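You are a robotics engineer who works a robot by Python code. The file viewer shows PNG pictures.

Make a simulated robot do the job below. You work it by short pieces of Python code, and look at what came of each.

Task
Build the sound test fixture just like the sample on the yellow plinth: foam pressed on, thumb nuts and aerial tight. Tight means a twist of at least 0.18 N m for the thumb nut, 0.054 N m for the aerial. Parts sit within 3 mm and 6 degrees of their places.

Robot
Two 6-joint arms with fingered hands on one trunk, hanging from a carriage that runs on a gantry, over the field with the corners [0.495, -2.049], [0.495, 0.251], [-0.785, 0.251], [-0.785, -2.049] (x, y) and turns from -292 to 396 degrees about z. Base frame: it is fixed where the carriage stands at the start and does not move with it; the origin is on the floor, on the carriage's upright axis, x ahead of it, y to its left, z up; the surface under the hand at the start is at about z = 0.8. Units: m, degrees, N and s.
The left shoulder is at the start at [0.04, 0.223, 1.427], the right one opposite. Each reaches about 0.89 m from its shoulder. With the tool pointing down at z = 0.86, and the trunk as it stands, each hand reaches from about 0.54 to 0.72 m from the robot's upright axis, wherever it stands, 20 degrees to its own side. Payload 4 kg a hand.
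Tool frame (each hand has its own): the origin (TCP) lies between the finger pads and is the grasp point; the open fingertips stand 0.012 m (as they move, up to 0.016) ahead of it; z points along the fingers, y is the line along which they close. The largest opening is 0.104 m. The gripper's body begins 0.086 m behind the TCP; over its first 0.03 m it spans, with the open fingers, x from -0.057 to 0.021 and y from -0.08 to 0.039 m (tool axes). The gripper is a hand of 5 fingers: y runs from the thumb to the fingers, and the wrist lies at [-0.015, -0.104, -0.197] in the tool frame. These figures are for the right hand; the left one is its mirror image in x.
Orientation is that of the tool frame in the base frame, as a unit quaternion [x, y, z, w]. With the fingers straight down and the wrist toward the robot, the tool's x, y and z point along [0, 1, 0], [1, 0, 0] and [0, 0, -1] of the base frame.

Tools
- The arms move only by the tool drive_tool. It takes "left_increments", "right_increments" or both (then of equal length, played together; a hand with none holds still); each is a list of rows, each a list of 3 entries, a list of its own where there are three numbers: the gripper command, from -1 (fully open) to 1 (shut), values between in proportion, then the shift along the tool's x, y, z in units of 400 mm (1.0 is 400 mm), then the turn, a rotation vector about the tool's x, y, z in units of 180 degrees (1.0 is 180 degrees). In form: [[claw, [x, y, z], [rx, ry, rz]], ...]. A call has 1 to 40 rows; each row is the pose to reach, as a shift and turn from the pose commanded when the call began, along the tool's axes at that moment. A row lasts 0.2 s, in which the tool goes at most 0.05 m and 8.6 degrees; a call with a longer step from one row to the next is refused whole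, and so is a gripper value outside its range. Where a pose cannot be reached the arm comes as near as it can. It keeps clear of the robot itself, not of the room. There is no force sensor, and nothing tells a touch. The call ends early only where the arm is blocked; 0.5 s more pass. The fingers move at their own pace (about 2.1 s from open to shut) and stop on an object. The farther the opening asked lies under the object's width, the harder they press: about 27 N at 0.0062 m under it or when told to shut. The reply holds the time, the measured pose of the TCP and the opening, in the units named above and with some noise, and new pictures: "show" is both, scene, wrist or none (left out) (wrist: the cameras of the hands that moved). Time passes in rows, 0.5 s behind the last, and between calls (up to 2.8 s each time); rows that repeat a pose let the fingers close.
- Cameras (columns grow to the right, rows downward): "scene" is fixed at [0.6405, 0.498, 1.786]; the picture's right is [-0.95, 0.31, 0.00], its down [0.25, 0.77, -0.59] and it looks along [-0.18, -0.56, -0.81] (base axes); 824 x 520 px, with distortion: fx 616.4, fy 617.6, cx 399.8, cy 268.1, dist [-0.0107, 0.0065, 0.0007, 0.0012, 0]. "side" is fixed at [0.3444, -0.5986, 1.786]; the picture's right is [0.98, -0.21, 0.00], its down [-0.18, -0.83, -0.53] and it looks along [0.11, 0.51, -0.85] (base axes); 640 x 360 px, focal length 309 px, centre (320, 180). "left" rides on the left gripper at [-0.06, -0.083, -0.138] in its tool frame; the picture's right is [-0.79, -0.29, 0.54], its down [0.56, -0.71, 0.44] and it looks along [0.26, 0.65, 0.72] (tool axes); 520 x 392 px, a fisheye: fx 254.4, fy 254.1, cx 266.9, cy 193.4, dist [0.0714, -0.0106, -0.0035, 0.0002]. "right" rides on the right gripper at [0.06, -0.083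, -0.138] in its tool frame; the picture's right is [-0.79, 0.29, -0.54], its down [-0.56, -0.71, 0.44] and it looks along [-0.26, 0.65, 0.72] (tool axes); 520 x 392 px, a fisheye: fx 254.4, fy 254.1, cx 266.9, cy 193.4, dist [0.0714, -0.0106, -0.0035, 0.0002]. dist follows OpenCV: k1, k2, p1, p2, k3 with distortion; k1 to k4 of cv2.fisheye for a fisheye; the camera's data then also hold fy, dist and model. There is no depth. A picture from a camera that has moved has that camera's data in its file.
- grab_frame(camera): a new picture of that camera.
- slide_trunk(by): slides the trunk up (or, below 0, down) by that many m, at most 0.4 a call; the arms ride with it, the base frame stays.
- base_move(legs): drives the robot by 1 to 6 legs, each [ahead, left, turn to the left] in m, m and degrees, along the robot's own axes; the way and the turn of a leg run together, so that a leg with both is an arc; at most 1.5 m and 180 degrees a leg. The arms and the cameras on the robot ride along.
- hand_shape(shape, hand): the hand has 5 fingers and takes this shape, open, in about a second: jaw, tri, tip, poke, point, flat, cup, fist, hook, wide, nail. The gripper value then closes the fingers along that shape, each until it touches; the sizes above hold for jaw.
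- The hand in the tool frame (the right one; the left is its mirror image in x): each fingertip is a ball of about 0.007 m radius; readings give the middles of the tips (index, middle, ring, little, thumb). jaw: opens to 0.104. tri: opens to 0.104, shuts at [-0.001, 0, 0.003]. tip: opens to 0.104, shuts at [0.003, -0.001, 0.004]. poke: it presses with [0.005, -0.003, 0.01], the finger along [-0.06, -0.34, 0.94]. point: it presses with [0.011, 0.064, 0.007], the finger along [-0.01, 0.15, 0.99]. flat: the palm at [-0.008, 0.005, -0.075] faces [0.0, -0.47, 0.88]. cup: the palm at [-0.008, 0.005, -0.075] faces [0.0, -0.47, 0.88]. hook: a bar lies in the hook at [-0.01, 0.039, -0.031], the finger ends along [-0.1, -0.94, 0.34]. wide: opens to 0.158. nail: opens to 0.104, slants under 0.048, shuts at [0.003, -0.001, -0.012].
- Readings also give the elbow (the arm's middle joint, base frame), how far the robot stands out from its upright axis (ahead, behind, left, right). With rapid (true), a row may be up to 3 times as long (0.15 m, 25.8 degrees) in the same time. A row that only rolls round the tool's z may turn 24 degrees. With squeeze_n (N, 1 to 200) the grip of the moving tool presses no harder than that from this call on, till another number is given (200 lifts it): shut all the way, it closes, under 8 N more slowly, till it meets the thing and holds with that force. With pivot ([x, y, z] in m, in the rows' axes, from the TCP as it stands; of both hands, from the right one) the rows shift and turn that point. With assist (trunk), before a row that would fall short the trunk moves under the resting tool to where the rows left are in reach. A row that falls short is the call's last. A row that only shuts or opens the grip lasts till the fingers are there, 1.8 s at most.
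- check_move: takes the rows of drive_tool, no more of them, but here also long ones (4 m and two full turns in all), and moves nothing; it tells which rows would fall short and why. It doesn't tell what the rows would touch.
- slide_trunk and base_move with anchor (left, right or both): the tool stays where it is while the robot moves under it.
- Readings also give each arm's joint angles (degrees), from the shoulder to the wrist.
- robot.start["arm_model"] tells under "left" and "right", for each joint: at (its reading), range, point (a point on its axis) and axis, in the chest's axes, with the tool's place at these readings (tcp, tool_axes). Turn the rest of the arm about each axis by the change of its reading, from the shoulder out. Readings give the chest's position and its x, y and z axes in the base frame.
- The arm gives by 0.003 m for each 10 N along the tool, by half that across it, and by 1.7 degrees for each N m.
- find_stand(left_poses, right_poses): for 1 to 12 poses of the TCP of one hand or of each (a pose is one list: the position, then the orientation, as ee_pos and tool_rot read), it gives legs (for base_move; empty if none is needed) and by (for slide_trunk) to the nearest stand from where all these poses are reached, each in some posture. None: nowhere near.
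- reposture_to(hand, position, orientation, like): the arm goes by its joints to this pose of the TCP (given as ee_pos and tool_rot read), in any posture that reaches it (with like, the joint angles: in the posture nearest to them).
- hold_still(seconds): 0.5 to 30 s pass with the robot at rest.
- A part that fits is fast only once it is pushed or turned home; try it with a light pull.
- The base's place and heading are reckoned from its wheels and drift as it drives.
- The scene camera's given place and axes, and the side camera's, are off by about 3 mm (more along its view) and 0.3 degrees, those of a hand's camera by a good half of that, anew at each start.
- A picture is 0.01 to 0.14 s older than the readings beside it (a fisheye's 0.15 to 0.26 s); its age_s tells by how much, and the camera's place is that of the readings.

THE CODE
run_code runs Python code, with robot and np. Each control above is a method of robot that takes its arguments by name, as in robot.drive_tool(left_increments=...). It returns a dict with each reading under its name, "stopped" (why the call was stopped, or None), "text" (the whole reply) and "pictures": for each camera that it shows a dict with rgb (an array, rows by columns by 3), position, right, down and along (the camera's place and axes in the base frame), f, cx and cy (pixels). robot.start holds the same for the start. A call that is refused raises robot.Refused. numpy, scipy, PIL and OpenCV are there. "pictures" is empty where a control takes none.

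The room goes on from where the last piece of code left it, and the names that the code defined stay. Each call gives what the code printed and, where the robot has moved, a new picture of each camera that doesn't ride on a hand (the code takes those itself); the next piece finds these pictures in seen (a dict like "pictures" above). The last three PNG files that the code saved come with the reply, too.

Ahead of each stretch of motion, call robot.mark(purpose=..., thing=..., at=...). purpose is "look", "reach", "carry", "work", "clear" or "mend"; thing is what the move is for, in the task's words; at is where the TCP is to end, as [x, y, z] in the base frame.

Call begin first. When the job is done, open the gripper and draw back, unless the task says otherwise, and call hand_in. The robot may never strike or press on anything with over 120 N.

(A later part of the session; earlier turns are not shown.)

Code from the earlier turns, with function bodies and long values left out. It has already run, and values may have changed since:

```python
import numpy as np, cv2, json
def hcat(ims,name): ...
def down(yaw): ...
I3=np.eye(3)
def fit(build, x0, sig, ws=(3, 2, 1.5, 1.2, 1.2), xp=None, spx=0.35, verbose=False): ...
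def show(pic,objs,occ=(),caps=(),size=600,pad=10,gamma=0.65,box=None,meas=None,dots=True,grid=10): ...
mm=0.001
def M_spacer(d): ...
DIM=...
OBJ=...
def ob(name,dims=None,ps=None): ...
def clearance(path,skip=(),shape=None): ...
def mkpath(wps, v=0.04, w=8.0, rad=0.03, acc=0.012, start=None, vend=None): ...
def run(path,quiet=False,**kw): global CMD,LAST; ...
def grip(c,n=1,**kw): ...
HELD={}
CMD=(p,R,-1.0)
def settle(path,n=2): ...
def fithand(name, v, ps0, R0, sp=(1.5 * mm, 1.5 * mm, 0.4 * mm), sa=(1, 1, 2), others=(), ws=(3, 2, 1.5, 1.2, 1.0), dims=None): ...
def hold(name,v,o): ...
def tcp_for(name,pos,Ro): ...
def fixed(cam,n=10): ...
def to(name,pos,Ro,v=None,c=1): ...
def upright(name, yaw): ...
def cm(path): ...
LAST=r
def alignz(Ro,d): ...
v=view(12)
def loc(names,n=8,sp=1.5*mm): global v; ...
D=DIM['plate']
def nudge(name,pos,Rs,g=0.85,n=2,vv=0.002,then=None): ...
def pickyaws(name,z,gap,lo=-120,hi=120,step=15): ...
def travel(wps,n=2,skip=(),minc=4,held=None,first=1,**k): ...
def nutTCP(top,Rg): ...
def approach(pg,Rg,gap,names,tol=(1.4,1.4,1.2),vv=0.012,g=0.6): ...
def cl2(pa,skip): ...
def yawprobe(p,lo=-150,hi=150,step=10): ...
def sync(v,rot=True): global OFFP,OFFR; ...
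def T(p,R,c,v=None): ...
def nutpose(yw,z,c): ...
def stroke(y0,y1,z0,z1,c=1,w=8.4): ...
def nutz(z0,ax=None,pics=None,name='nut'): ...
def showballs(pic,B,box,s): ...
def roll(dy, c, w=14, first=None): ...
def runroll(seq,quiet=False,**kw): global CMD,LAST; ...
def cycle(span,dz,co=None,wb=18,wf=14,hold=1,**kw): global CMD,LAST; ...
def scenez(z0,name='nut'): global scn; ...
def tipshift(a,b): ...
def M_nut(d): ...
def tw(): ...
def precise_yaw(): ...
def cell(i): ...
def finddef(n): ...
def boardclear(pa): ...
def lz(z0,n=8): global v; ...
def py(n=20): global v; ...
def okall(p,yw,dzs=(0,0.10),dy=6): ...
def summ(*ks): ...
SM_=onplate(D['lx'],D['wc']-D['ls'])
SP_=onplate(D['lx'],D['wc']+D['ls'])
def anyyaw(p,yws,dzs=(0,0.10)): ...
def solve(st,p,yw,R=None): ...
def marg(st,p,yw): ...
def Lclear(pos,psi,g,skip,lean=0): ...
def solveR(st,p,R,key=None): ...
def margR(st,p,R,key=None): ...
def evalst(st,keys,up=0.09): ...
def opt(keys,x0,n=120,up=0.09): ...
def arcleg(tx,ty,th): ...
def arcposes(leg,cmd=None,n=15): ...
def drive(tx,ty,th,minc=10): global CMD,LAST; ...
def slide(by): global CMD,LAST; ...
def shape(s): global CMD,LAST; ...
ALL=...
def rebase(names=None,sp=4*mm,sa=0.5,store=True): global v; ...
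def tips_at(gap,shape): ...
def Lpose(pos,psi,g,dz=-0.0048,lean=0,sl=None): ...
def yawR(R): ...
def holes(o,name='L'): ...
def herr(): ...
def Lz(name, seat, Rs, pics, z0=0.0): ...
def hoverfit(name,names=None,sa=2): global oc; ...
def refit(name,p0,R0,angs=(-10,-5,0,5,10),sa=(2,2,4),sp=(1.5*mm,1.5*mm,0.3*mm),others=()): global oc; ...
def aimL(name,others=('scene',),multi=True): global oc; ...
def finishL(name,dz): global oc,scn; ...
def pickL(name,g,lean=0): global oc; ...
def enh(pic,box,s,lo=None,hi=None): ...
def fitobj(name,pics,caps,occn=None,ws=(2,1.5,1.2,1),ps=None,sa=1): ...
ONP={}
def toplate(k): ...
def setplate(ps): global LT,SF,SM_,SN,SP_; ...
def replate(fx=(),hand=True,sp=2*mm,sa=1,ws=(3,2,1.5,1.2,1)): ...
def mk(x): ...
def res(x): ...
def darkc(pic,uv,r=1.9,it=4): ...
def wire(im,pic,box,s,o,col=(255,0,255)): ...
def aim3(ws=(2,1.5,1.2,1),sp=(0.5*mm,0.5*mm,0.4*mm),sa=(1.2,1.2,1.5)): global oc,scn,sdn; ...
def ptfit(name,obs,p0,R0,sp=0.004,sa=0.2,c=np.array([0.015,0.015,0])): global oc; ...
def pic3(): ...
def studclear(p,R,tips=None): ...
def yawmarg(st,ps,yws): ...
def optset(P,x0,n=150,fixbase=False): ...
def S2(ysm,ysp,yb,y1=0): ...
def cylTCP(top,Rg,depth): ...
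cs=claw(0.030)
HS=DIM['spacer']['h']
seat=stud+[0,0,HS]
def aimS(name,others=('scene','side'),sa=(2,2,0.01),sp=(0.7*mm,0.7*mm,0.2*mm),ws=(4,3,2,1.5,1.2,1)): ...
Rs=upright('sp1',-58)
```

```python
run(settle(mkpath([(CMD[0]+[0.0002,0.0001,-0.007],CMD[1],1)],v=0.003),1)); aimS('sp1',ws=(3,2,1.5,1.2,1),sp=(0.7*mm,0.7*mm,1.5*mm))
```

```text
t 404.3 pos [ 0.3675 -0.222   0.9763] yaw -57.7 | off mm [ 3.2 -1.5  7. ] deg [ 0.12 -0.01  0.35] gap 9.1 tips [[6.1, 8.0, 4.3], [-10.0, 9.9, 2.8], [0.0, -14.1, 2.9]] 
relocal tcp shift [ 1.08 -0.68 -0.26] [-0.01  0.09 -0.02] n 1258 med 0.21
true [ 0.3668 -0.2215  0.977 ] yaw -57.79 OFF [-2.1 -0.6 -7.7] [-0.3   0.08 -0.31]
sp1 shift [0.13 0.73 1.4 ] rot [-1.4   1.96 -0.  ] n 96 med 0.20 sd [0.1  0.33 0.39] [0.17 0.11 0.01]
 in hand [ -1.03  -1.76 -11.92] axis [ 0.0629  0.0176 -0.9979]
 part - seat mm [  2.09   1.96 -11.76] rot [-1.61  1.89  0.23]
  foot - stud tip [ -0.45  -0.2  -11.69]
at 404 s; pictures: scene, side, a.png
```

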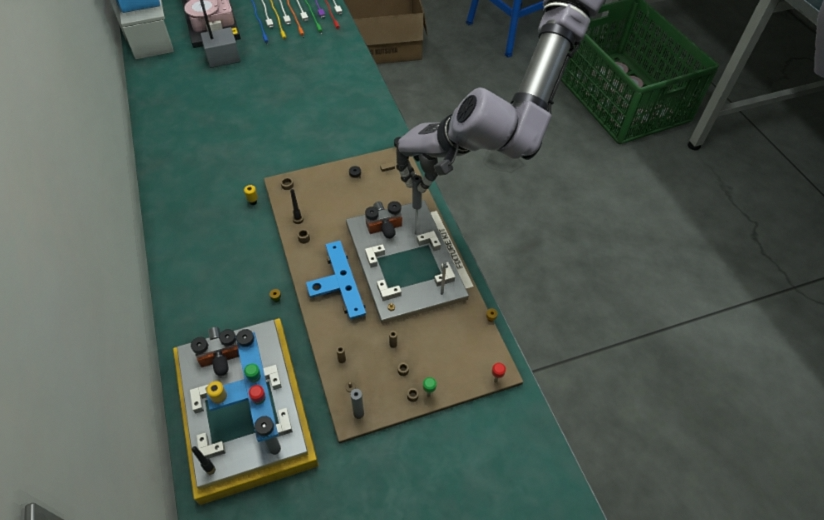

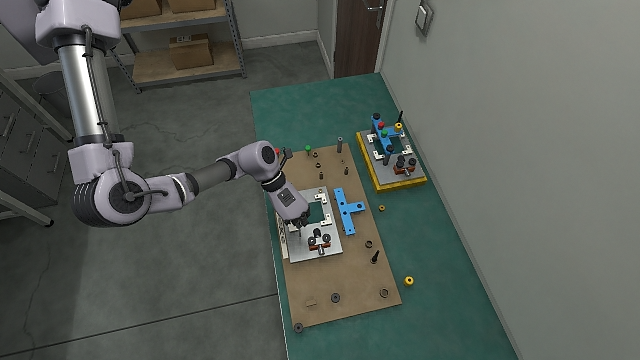

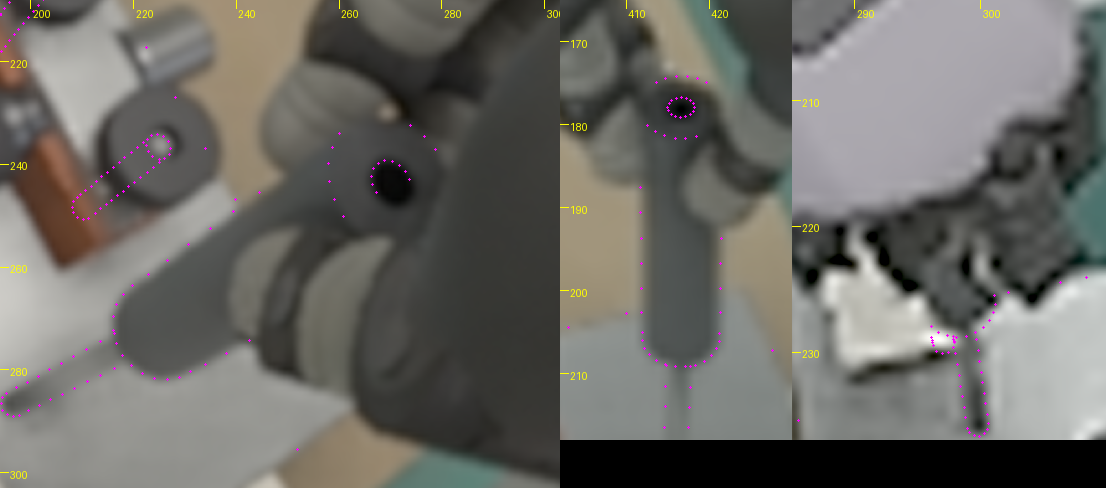

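```python
robot.mark(purpose='work',thing='spacer',at=tcp_for('sp1',SM_+[0,0,HS],Rs)[0].tolist())
def circle(c0,R,r,a0,turns=1.0,n=12,dz=0):
    out=[]
    N=int(n*turns)
    for i in range(1,N+4):
        f=min(1,i/2.5,(N+3-i)/2.5); a=np.radians(a0)+2*np.pi*turns*np.clip((i-1.5)/(N+0.5),0,1); out.append((c0+[r*f*np.cos(a),r*f*np.sin(a),dz*i/(N+3)],R,1))
    return out
c0=CMD[0]+[-0.0003,0,0.0042]
run([(CMD[0]+[0,0,0.0025],CMD[1],1),(c0,CMD[1],1)]+settle(circle(c0,CMD[1],0.006,205,1.0,12),2))
aimS('sp1',ws=(3,2,1.5,1.2,1),sp=(0.7*mm,0.7*mm,1.0*mm))
```

```text
t 408.2 pos [ 0.3648 -0.2233  0.9744] yaw -57.9 | off mm [ 0.8 -2.8  0.9] deg [0.42 0.19 0.24] gap 9.1 tips [[5.9, 8.7, 2.8], [-10.0, 9.9, 2.8], [0.0, -14.1, 2.9]] 
relocal tcp shift [0.96 0.17 0.78] [-0.04  0.11  0.02] n 1269 med 0.24
true [ 0.364  -0.2228  0.9743] yaw -57.93 OFF [ 0.3  0.8 -0.8] [-0.47 -0.18 -0.17]
sp1 shift [-0.7   0.22 -0.96] rot [ 0.02 -3.32  0.  ] n 88 med 0.18 sd [0.1  0.32 0.38] [0.16 0.11 0.01]
 in hand [ -1.52  -2.34 -10.98] axis [ 0.0137 -0.0128 -0.9998]
 part - seat mm [ -1.27   0.83 -15.49] rot [-1.41 -1.17  0.05]
  foot - stud tip [  0.31  -1.07 -15.45]
at 408 s; pictures: scene, side, a.png
```

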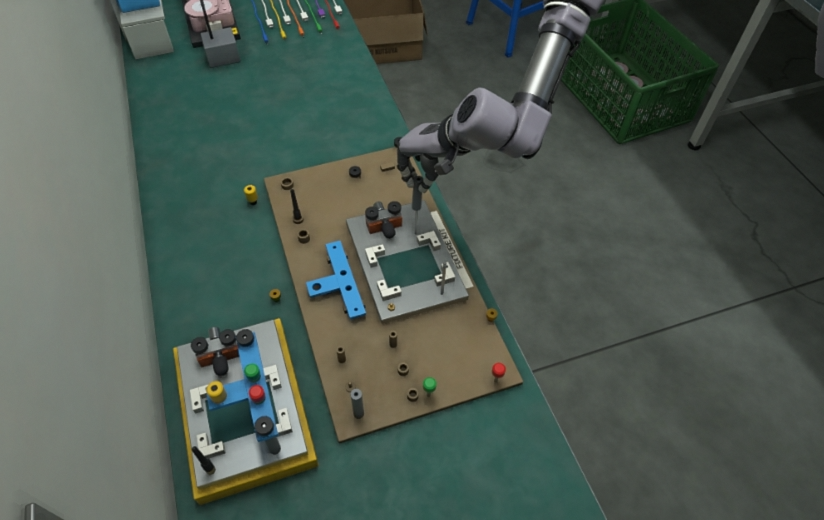

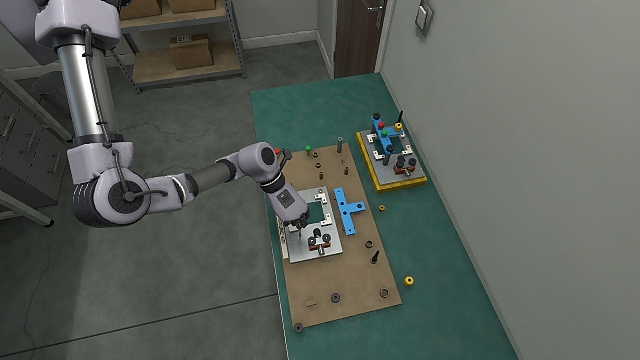

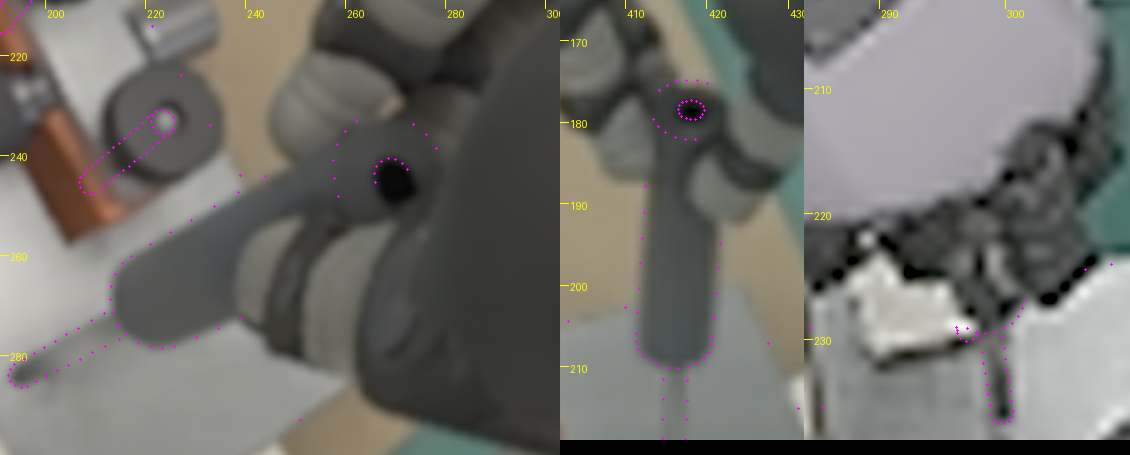

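```python
robot.mark(purpose='carry',thing='spacer',at=tcp_for('sp1',SM_+[0,0,HS],Rs)[0].tolist())
def offz(): return (LAST['right_ee_pos'][2]-CMD[0][2])*1e3
run(mkpath([(CMD[0]+[0.0007,-0.0002,-0.007],CMD[1],1)],v=0.004))
assert offz()<4,'caught'
rem=D['lh']-0.0145-0.007
path=settle(mkpath([(CMD[0]+[0,0,-0.03],CMD[1],1)],v=0.008,acc=0.004),1); run(path)
assert offz()<5,'caught'
aimS('sp1',ws=(3,2,1.5,1.2,1),sp=(0.7*mm,0.7*mm,1.0*mm))
```

```text
t 409.0 pos [ 0.3645 -0.2218  0.9663] yaw -57.9 | off mm [-0.2 -1.1 -0.2] deg [0.42 0.19 0.24] gap 9.1 tips [[5.9, 8.7, 2.8], [-10.0, 9.9, 2.8], [0.0, -14.1, 2.9]] 
t 410.6 pos [ 0.3638 -0.2229  0.9363] yaw -57.9 | off mm [-0.9 -2.2 -0.2] deg [0.42 0.19 0.24] gap 9.2 tips [[5.9, 8.7, 2.8], [-10.1, 11.0, 4.7], [0.0, -12.5, 3.2]] 
relocal tcp shift [ 0.99  0.61 -1.31] [ 0.05  0.17 -0.02] n 1235 med 0.24
true [ 0.3639 -0.2228  0.9368] yaw -57.91 OFF [ 1.2  0.5 -0.3] [-0.48 -0.17 -0.18]
sp1 shift [0.07 0.19 0.81] rot [ 0.23 -0.27  0.  ] n 84 med 0.19 sd [0.11 0.32 0.39] [0.17 0.12 0.01]
 in hand [ -1.34  -2.44 -11.79] axis [ 0.0075 -0.012  -0.9999]
 part - seat mm [ -1.37   1.11 -52.19] rot [-1.17 -1.46  0.06]
  foot - stud tip [  0.6   -0.46 -52.15]
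at 411 s; pictures: scene, side, a.png
```

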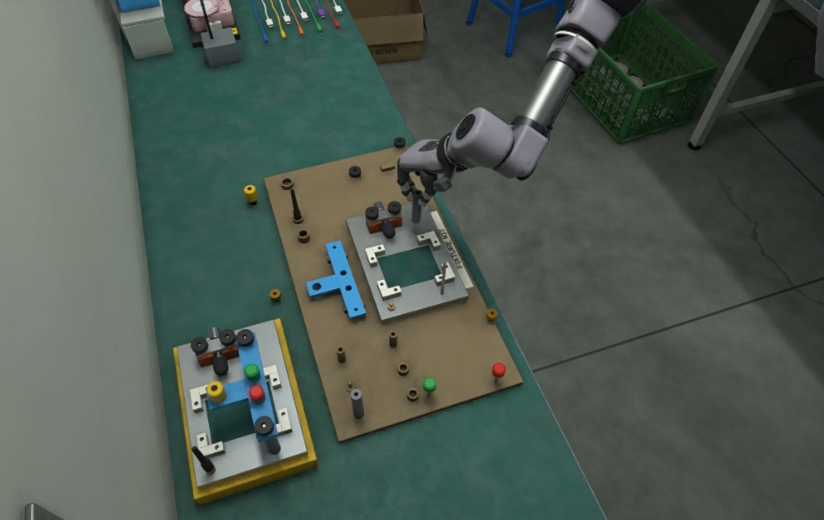

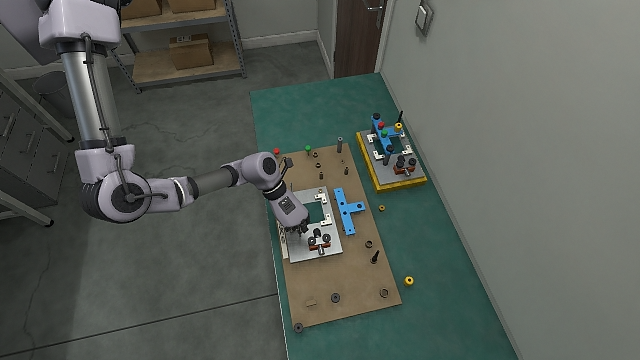

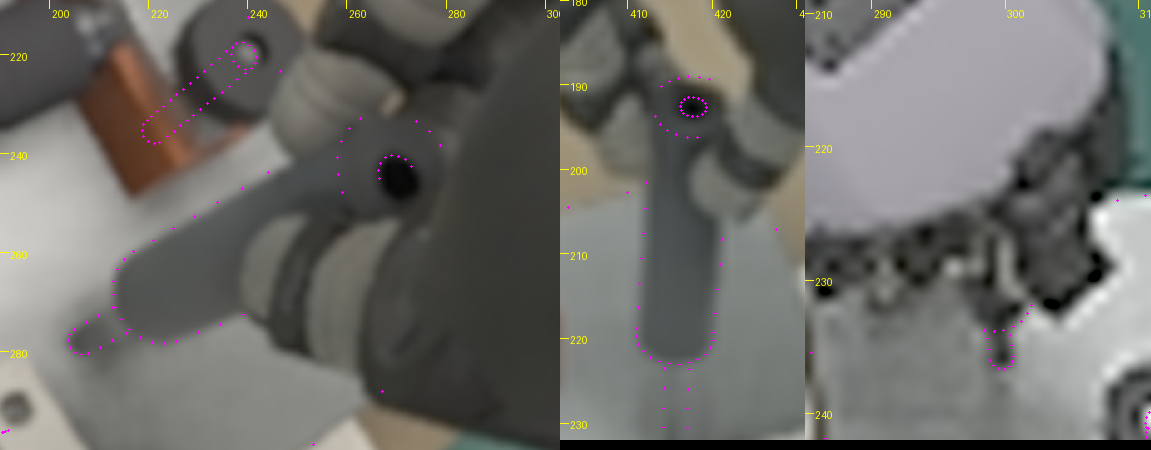

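```python
path=settle(mkpath([(CMD[0]+[0.0009,-0.0007,-0.01],CMD[1],1),(CMD[0]+[0.0009,-0.0007,-0.0412],CMD[1],1)],v=0.008,acc=0.003,rad=0.004),1); print(clearance(path,('plate',)),cm(path)); run(path)
robot.mark(purpose='clear',thing='spacer',at=(CMD[0]+[0,0,0.05]).tolist())
run([(CMD[0],CMD[1],cs)]*2,quiet=True); HELD.pop('sp1'); ONP['sp1']=(np.array([D['lx'],D['wc']-D['ls'],HS]),0); setplate(OBJ['plate'][1:])
loc([k for k in ALL if k!='sp1'],15); scn=fixed('scene',25)
oc=fithand('sp1',v,np.array(OBJ['sp1'][1:4]),I3,sp=(0.4*mm,0.4*mm,2*mm),sa=(.2,.2,.01),others=(scn,))
hcat([show(v['c'],[oc],caps=v['caps'],size=600,pad=15,gamma=0.6),show(scn,[oc],caps=v['caps'],size=500,pad=10)],'a.png')
```

```text
{'nut2': np.float64(21.4), 'clamp': np.float64(28.9), 'cradle': np.float64(33.4)} every row is in reach
t 412.7 pos [ 0.3665 -0.2224  0.8961] yaw -57.9 | off mm [ 0.9 -1.   0.8] deg [0.42 0.19 0.24] gap 9.8 tips [[5.9, 8.7, 2.8], [-10.1, 11.0, 4.7], [0.1, -14.0, 2.2]] 
relocal tcp shift [ 0.61 -0.2   0.53] [-0.05  0.16 -0.08] n 1106 med 0.25
true [ 0.3668 -0.2231  0.8948] yaw -57.92 OFF [-0.9  0.1  0.5] [-0.46 -0.08 -0.18]
sp1 shift [ 0.54 -0.   -3.46] rot [ 0.01 -0.05 -0.  ] n 61 med 0.18 sd [0.08 0.3  0.41] [0.2  0.13 0.01]
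at 414 s; pictures: scene, side, a.png
```

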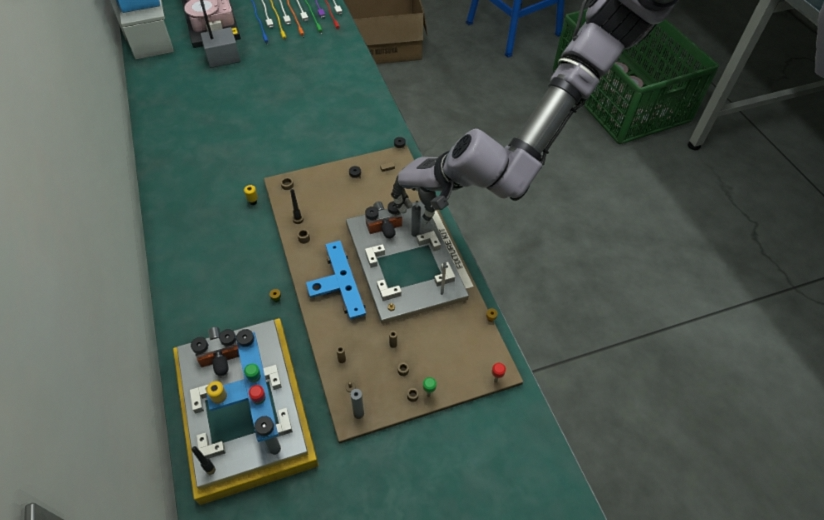

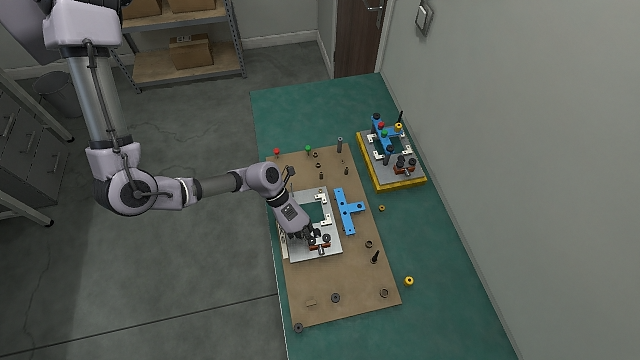

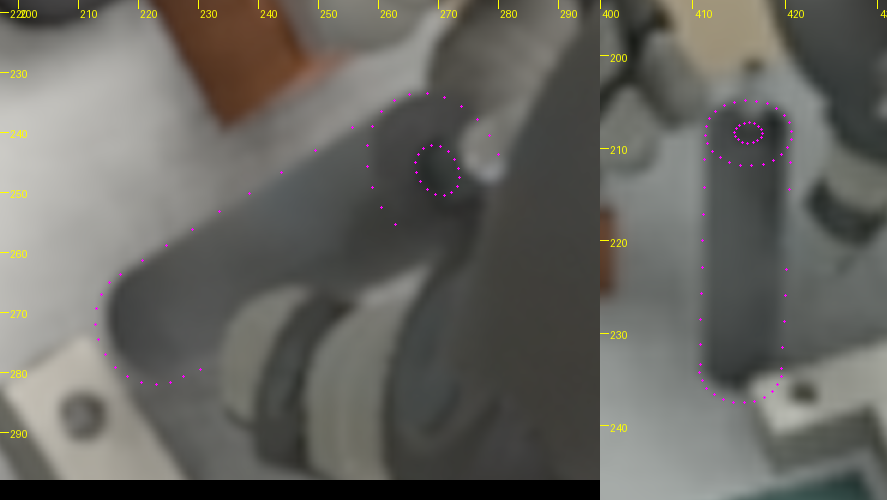

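```python
sdn=fixed('side',30); occ=[ob(k) for k in OBJ if k!='sp1']
def bld(x,pics): 
    d=dict(DIM['spacer']); d['h']=HS+x[2]-x[3]; return [(q,[(M_spacer(d),I3,SM_+[x[0],x[1],HS+x[2]])],occ,v['caps']) for q in pics]
for pics in([v['c']],[scn],[v['c'],scn,sdn]):
    x,inf=fit(lambda x:bld(x,pics),np.zeros(4),[0.3*mm,0.3*mm,2*mm,2*mm],(2.5,2,1.5,1.2,1)); print((x*1e3).round(2),(inf['sd']*1e3).round(2),inf['n'],round(inf['med'],2))
o=bld(x,[scn])[0][1][0]
hcat([show(v['c'],[o,ob('plate')],caps=v['caps'],size=600,box=(195,220,295,300),gamma=0.6),show(scn,[o,ob('plate')],caps=v['caps'],size=500,box=(400,194,432,246))],'a.png')
```

```text
[ 0.52  0.07 -3.23  0.09] [0.07 0.28 0.43 0.7 ] 32 0.19
[ 0.35 -0.03 -3.7  -0.07] [0.17 0.28 0.5  0.68] 45 0.14
[ 0.54  0.02 -3.43  0.06] [0.07 0.21 0.33 0.5 ] 81 0.17
at 414 s; pictures: a.png
```

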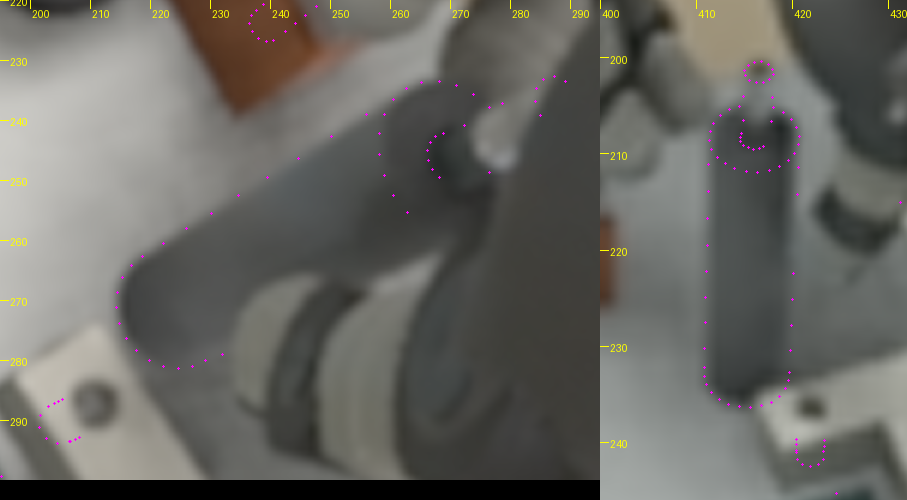

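```python
o2=np.array(OBJ['sp2'][1:4])
def bld2(x,pics): 
    d=dict(DIM['spacer']); d['h']=0.0771+x[2]-x[3]; return [(q,[(M_spacer(d),I3,o2+[x[0],x[1],x[2]])],[ob(k) for k in OBJ if k!='sp2'],v['caps']) for q in pics]
x,inf=fit(lambda x:bld2(x,[scn,sdn]),np.zeros(4),[1*mm,1*mm,2*mm,2*mm],(2.5,2,1.5,1.2,1)); print('sp2',(x*1e3).round(2),(inf['sd']*1e3).round(2),inf['n'],round(inf['med'],2))
DIM['spacer']['h']=HS=0.0740; ONP['sp1']=(np.array([D['lx']+0.0004,D['wc']-D['ls'],HS]),0); setplate(OBJ['plate'][1:])
Rg=down(-15); pg=cylTCP(OBJ['sp2'][1:4],Rg,0.012); OFFP=np.array([1.3,-0.6,-1.8])*mm; OFFR=I3
robot.mark(purpose='reach',thing='spacer',at=pg.tolist())
travel([(CMD[0]+[0,0,0.055],CMD[1],cs),(np.array([0.46,-0.11,0.955]),down(-35),cs),T(pg+[-0.01,-0.015,0.055],Rg,cs),T(pg+[0,0,0.022],Rg,cs,0.012)],rad=0.03,skip=('sp2',),first=3)
hoverfit('sp2',sa=0.01); print((v['p']-pg)*1e3)
o2=np.array(OBJ['sp2'][1:4]); scn=fixed('scene',25)
x,inf=fit(lambda x:bld2(x,[v['c'],scn]),np.zeros(4),[1*mm,1*mm,2*mm,2*mm],(2.5,2,1.5,1.2,1)); print('sp2',(x*1e3).round(2),(inf['sd']*1e3).round(2),inf['n'],round(inf['med'],2))
show(v['c'],[bld2(x,[scn])[0][1][0]],caps=v['caps'],size=900,box=(190,215,330,325),gamma=0.6).save('a.png')
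```

```text
sp2 [ 0.01  0.13  0.33 -0.16] [0.09 0.14 0.3  0.54] 139 0.08
rows 19 every row is in reach hand {'plate': 34.2, 'sp1': 43.8, 'stat': 64.7} held None arm 105 step 9.0 q [14.0, 6.0, 60.0, -26.0, -49.0, 58.0]
t 418.1 pos [0.5765 0.0974 0.9031] yaw -14.7 | off mm [ 0.2 -0.9  0.4] deg [0.2 0.3 0.3] gap 30.5 tips [[8.1, 21.8, 3.9], [-10.0, 22.1, 4.0], [-0.4, -23.3, 3.2]] 
relocal tcp shift [ 0.11 -0.75 -1.19] [-0.22 -0.12  0.04] n 477 med 0.23
true [0.5752 0.0972 0.9032] yaw -14.74 OFF [ 2.4  0.2 -0.6] [-0.03 -0.11 -0.26]
sp2 shift [-0.43 -0.09  0.03] rot [ 0. -0.  0.] n 51 med 0.29 sd [0.13 0.14 0.2 ] [0.01 0.01 0.01]
[-1.0812 -0.7693 20.7514]
sp2 [ 0.37 -0.16 -0.4  -1.15] [0.09 0.13 0.25 0.5 ] 121 0.21
at 418 s; pictures: scene, side, a.png
```

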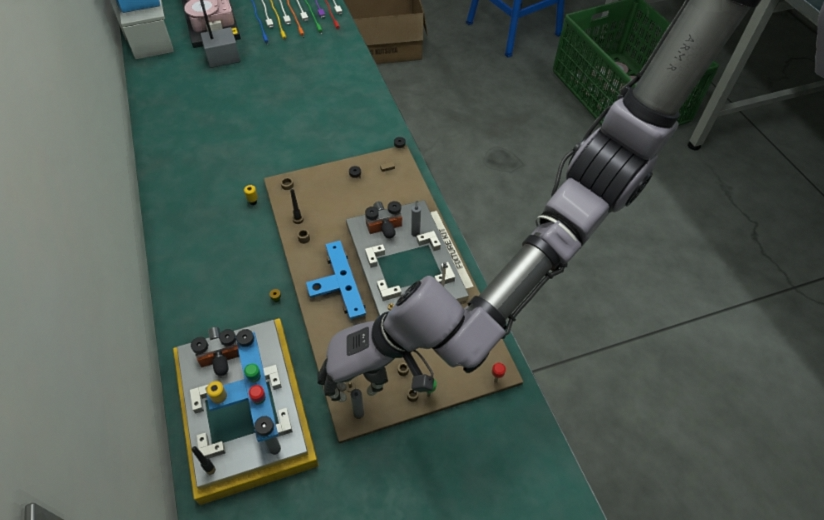

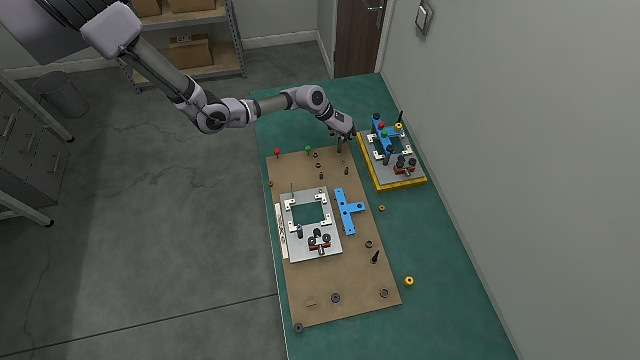

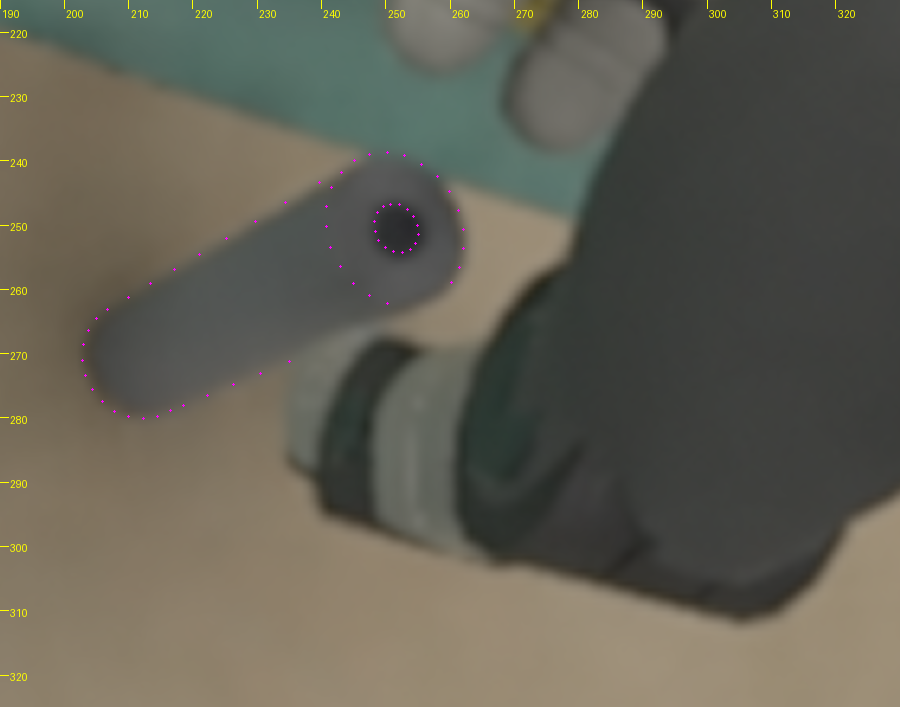

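```python
DIM['spacer']['h']=HS=0.0752; ONP['sp1']=(np.array([D['lx']+0.0004,D['wc']-D['ls'],0.0748]),0); setplate(OBJ['plate'][1:]); OBJ['sp2'][3]=0.8905
pg=cylTCP(OBJ['sp2'][1:4],Rg,0.012); OFFP=np.array([1.8,0,-1.2])*mm; OFFR=I3; ALLs=[k for k in ALL if k!='sp2']
approach(pg,Rg,0.028,ALLs,vv=0.008,tol=(1.3,1.3,2.5))
grip(1,n=3,squeeze_n=14); loc(ALLs,15); scn=fixed('scene',25)
oc=fithand('sp2',v,np.array(OBJ['sp2'][1:4]),I3,sp=(1.5*mm,1.5*mm,0.2*mm),sa=(2,2,.01),others=(scn,)); hold('sp2',v,oc)
HELD['sp2']=(HELD['sp2'][0]+[0,0.0008,0],alignz(HELD['sp2'][1],np.array([0.008,0.012,-1.])/np.linalg.norm([0.008,0.012,1])))
stud=SP_+[0,0,D['lh']]; seat=stud+[0,0,HS]; Rs=upright('sp2',-35); OFFP=np.array([0.6,0,0])*mm; OFFR=I3
robot.mark(purpose='carry',thing='spacer',at=tcp_for('sp2',SP_+[0,0,HS],Rs)[0].tolist())
hv=to('sp2',seat+[0,0,0.005],Rs)
wps=[(CMD[0]+[0,0,0.05],CMD[1],1),(np.array([0.49,0.025,0.99]),down(-25),1),(hv[0]+[0.025,0.02,0.018],hv[1],1),(hv[0]+[0,0,0.012],hv[1],1),hv+(0.008,)]
travel(wps,rad=0.04,held='sp2',first=2,minc=5)
aimS('sp2')
```

```text
clear {'sp2': 5.5, 'stat': 56.8, 'ringb2': 78.2}
relocal tcp shift [ 1.09 -0.15 -0.26] [-0.23 -0.18  0.01] n 377 med 0.25
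true [0.576  0.0998 0.8818] yaw -14.68 OFF [ 1.7 -1.9 -1. ] [-0.01  0.   -0.32]
error [ 0.1  1.9 -0.2]
relocal tcp shift [ 1.67  1.12 -0.74] [-0.32 -0.19  0.05] n 385 med 0.24
true [0.5756 0.0985 0.8823] yaw -14.74 OFF [ 2.  -1.7 -1.3] [-0.08  0.01 -0.26]
error [-0.3  0.6  0.3]
t 421.7 pos [0.5754 0.0977 0.8817] yaw -14.7 | off mm [-0.9  0.1  0.8] deg [0.2 0.3 0.3] gap 10.5 tips [[7.2, 14.9, 4.0], [-10.3, 12.6, 4.1], [0.7, -12.0, 3.0]] 
relocal tcp shift [ 0.76  0.81 -1.07] [-0.32 -0.24  0.05] n 404 med 0.25
true [0.5746 0.0979 0.8818] yaw -14.77 OFF [ 3.  -1.1 -0.8] [-0.01  0.01 -0.23]
sp2 shift [ 1.47  0.9  -0.12] rot [-0.14  1.08  0.  ] n 102 med 0.28 sd [0.14 0.14 0.18] [0.15 0.16 0.01]
 in hand [ 0.04  1.91 -8.62] axis [ 0.0074  0.0177 -0.9998]
rows 15 every row is in reach hand {'plate': 61.1, 'stat': 88.2, 'tube1': 106.4} held {'plate': 6.9, 'stat': 53.8, 'tube2': 72.9} arm 141 step 10.0 q [-33.0, 18.0, 117.0, -22.0, -74.0, 81.0]
t 424.8 pos [ 0.3615 -0.0706  0.9951] yaw -35.0 | off mm [-0.4 -0.7  0.1] deg [0.18 0.26 0.03] gap 10.1 tips [[6.7, 13.0, 3.1], [-10.5, 11.4, 4.3], [0.7, -12.0, 3.0]] 
relocal tcp shift [ 1.39  0.25 -0.82] [ 0.09  0.02 -0.12] n 966 med 0.24
true [ 0.3615 -0.0701  0.9957] yaw -35.05 OFF [ 1.4 -1.1 -0.7] [-0.21 -0.28  0.05]
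sp2 shift [-1.45 -0.3   0.22] rot [ 1.65 -0.84 -0.  ] n 113 med 0.27 sd [0.13 0.16 0.16] [0.15 0.16 0.01]
 in hand [-1.04  1.69 -8.86] axis [-0.0241  0.0165 -0.9996]
 part - seat mm [-2.23  0.74  5.9 ] rot [ 1.86 -0.56 -0.04]
  foot - stud tip [-1.49  3.18  5.94]
at 425 s; pictures: scene, side, a.png
```

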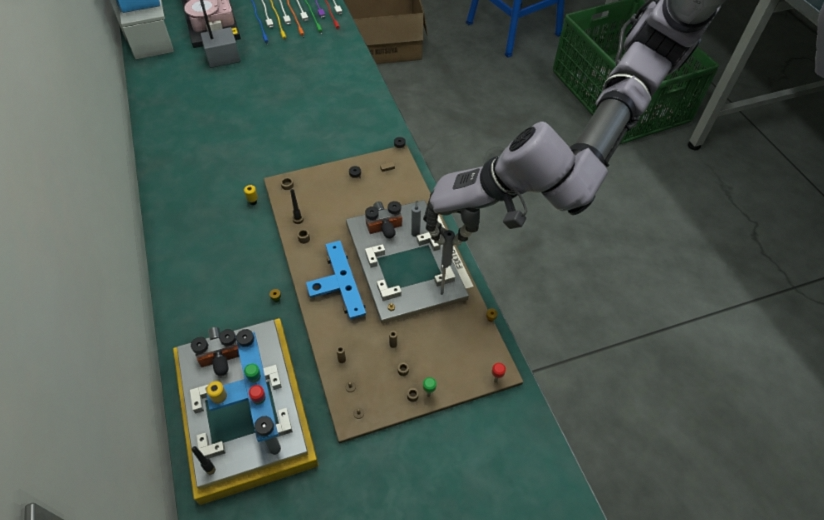

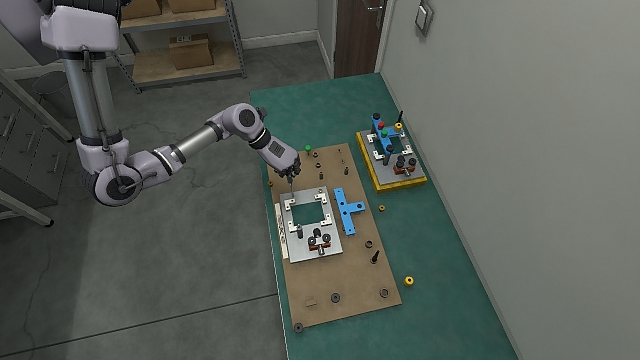

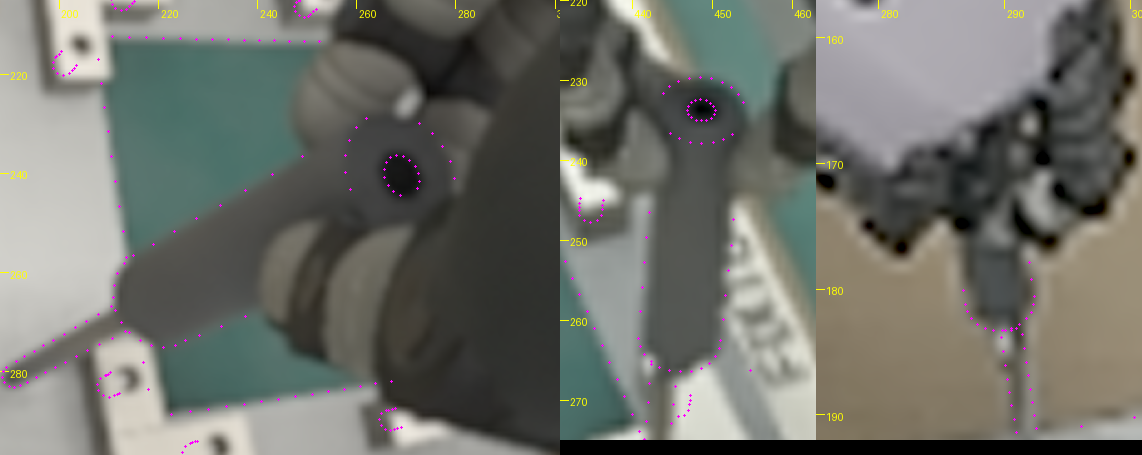

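```python
Rs=upright('sp2',-35); nudge('sp2',seat+[0,0,0.0025],Rs,g=0.8,n=2); aimS('sp2',ws=(2.5,2,1.5,1.2,1))
```

```text
t 425.7 pos [ 0.3646 -0.0717  0.9921] yaw -35.0 | off mm [ 1.  -1.   0.5] deg [ 0.29  0.34 -0.02] gap 10.1 tips [[6.7, 13.0, 3.1], [-10.5, 11.4, 4.3], [0.7, -12.0, 3.0]] 
relocal tcp shift [ 2.17 -0.32 -0.45] [-0.09  0.06 -0.07] n 1016 med 0.24
true [ 0.3635 -0.0721  0.9926] yaw -34.96 OFF [ 1.1  0.1 -1.1] [-0.43 -0.2   0.01]
sp2 shift [0.34 0.28 0.12] rot [0.13 0.53 0.  ] n 109 med 0.23 sd [0.11 0.16 0.16] [0.17 0.15 0.01]
 in hand [-0.62  1.81 -8.99] axis [-0.0207  0.0254 -0.9995]
 part - seat mm [ 0.21 -0.72  2.97] rot [0.36 0.45 0.03]
  foot - stud tip [-0.38 -0.25  2.97]
at 426 s; pictures: scene, side, a.png
```

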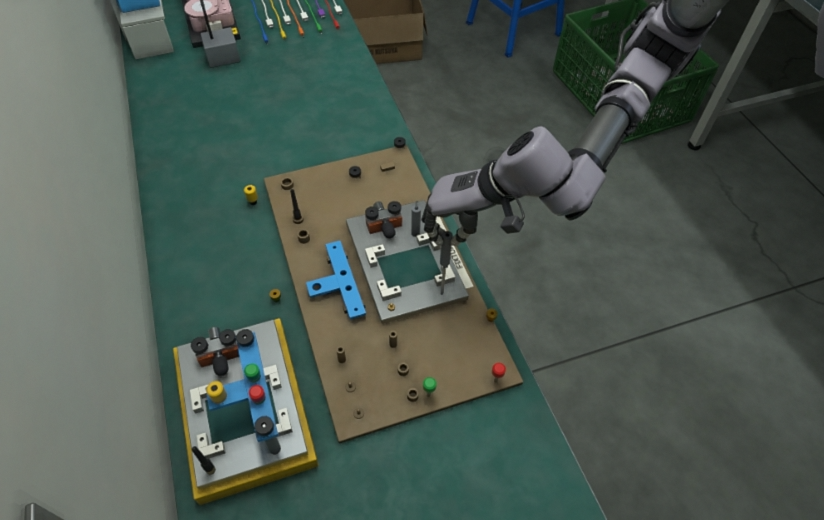

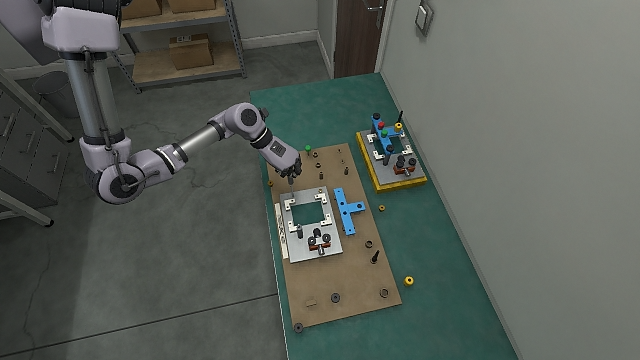

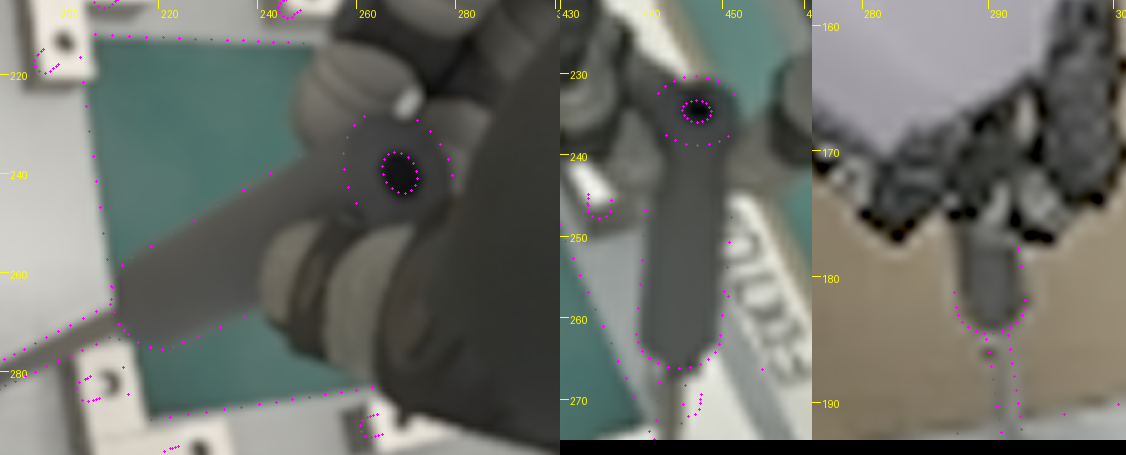

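```python
run(settle(mkpath([(CMD[0]+[0.0003,0.0003,-0.002],CMD[1],1),(CMD[0]+[0.0003,0.0003,-0.008],CMD[1],1)],v=0.0025,rad=0.001),1),quiet=True)
aimS('sp2',ws=(3,2,1.5,1.2,1),sp=(0.7*mm,0.7*mm,0.8*mm)); foot=oc[2]-oc[1][:,2]*HS; e=foot-stud
if e[2]<-0.003:
    run(settle(mkpath([(CMD[0]+[-0.5*e[0],-0.5*e[1],-0.002],CMD[1],1),(CMD[0]+[-0.5*e[0],-0.5*e[1],-0.0135-e[2]],CMD[1],1)],v=0.0025,rad=0.001),2))
    aimS('sp2',ws=(3,2,1.5,1.2,1),sp=(0.7*mm,0.7*mm,1.0*mm))
```

```text
relocal tcp shift [ 0.89 -0.06  0.  ] [ 0.04  0.05 -0.13] n 968 med 0.24
true [ 0.3631 -0.0722  0.9859] yaw -34.97 OFF [ 1.8  0.5 -2.3] [-0.33 -0.21  0.03]
sp2 shift [-0.2   0.34 -0.24] rot [-0.5  -0.35  0.  ] n 111 med 0.23 sd [0.11 0.2  0.25] [0.14 0.14 0.01]
 in hand [-0.45  1.45 -8.76] axis [-0.017   0.0154 -0.9997]
 part - seat mm [-0.33 -0.45 -4.04] rot [-0.24  0.11  0.02]
  foot - stud tip [-0.48 -0.77 -4.04]
t 428.1 pos [ 0.3657 -0.0712  0.975 ] yaw -35.0 | off mm [ 1.5 -1.2  0.9] deg [ 0.23  0.44 -0.02] gap 10.3 tips [[6.7, 13.0, 3.1], [-10.5, 11.4, 4.3], [0.7, -12.0, 3.0]] 
relocal tcp shift [ 0.49 -0.39 -0.95] [ 0.05  0.   -0.06] n 921 med 0.23
true [ 0.3643 -0.0717  0.9747] yaw -34.98 OFF [ 0.8  0.3 -0.5] [-0.3  -0.25  0.04]
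sp2 shift [0.02 0.37 0.87] rot [-0.38  0.31 -0.  ] n 112 med 0.26 sd [0.11 0.22 0.26] [0.16 0.13 0.01]
 in hand [-0.16  1.27 -9.64] axis [-0.0084  0.016  -0.9998]
 part - seat mm [  0.84   0.44 -14.38] rot [-0.66  0.46  0.01]
  foot - stud tip [  0.25  -0.42 -14.37]
at 428 s; pictures: scene, side, a.png
```

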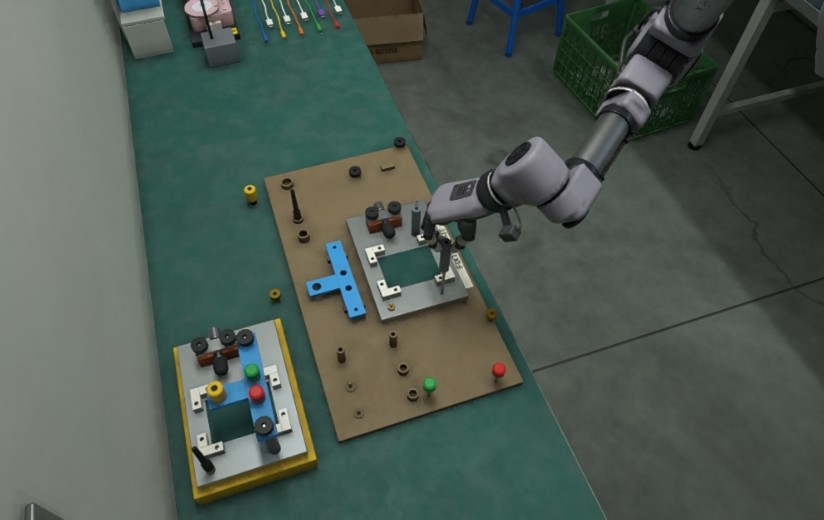

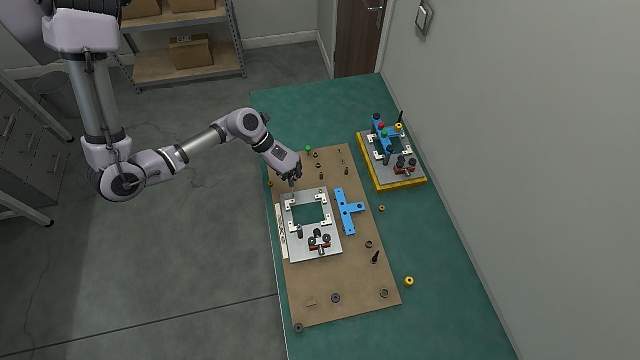

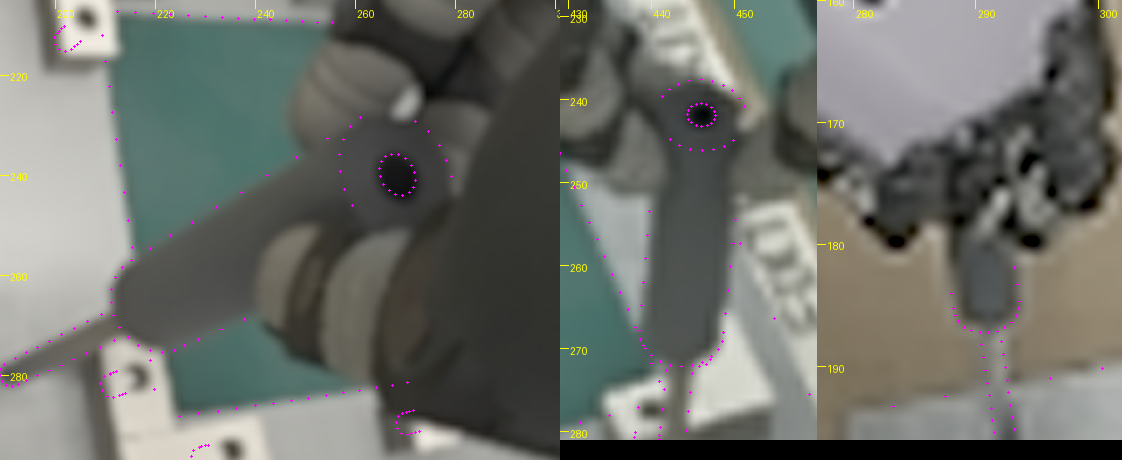

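```python
c0=CMD[0].copy()
run(mkpath([(c0+[-0.0003,-0.0001,-0.006],CMD[1],1)],v=0.004)); assert offz()<4,'caught'
path=settle(mkpath([(c0+[-0.0003,-0.0001,-0.0788],CMD[1],1)],v=0.011,acc=0.003),1); print(clearance(path,('plate',)),cm(path)); run(path)
robot.mark(purpose='clear',thing='spacer',at=(CMD[0]+[0,0,0.05]).tolist())
run([(CMD[0],CMD[1],cs)]*2,quiet=True); HELD.pop('sp2'); ONP['sp2']=(np.array([D['lx'],D['wc']+D['ls'],0.0748]),0); setplate(OBJ['plate'][1:])
loc([k for k in ALL if k!='sp2'],15); scn=fixed('scene',25); sdn=fixed('side',25)
oc=fithand('sp2',v,np.array(OBJ['sp2'][1:4]),I3,sp=(0.4*mm,0.4*mm,2*mm),sa=(.2,.2,.01),others=(scn,))
hcat([show(v['c'],[oc],caps=v['caps'],size=600,pad=15,gamma=0.6),show(scn,[oc],caps=v['caps'],size=500,pad=10)],'a.png')
_=replate((scn,sdn))
```

```text
t 428.8 pos [ 0.3641 -0.071   0.9683] yaw -35.0 | off mm [ 0.2 -0.9  0.2] deg [ 0.29  0.34 -0.02] gap 10.3 tips [[6.7, 13.0, 3.1], [-10.5, 11.4, 4.3], [0.7, -12.0, 3.0]] 
{'L1': np.float64(39.3), 'stat': np.float64(70.3), 'L2': np.float64(70.6)} every row is in reach
t 431.1 pos [ 0.3645 -0.0718  0.8959] yaw -35.0 | off mm [ 0.6 -1.7  0.6] deg [ 0.18  0.29 -0.02] gap 10.4 tips [[6.7, 13.0, 3.1], [-10.5, 11.4, 4.3], [0.7, -12.0, 3.0]] 
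relocal tcp shift [ 0.93 -0.57 -0.97] [-0.15  0.01 -0.01] n 727 med 0.22
true [ 0.3639 -0.0697  0.8951] yaw -34.95 OFF [ 0.9 -1.7  0.2] [-0.29 -0.2   0.  ]
sp2 shift [-0.16  0.44 -1.42] rot [ 0.03 -0.05 -0.  ] n 72 med 0.23 sd [0.1  0.19 0.3 ] [0.18 0.13 0.01]
plate moved [0.13 0.16] yaw -0.01 sd [0.03 0.04] 0.024 n 2181 med 0.21
at 433 s; pictures: scene, side, a.png
```

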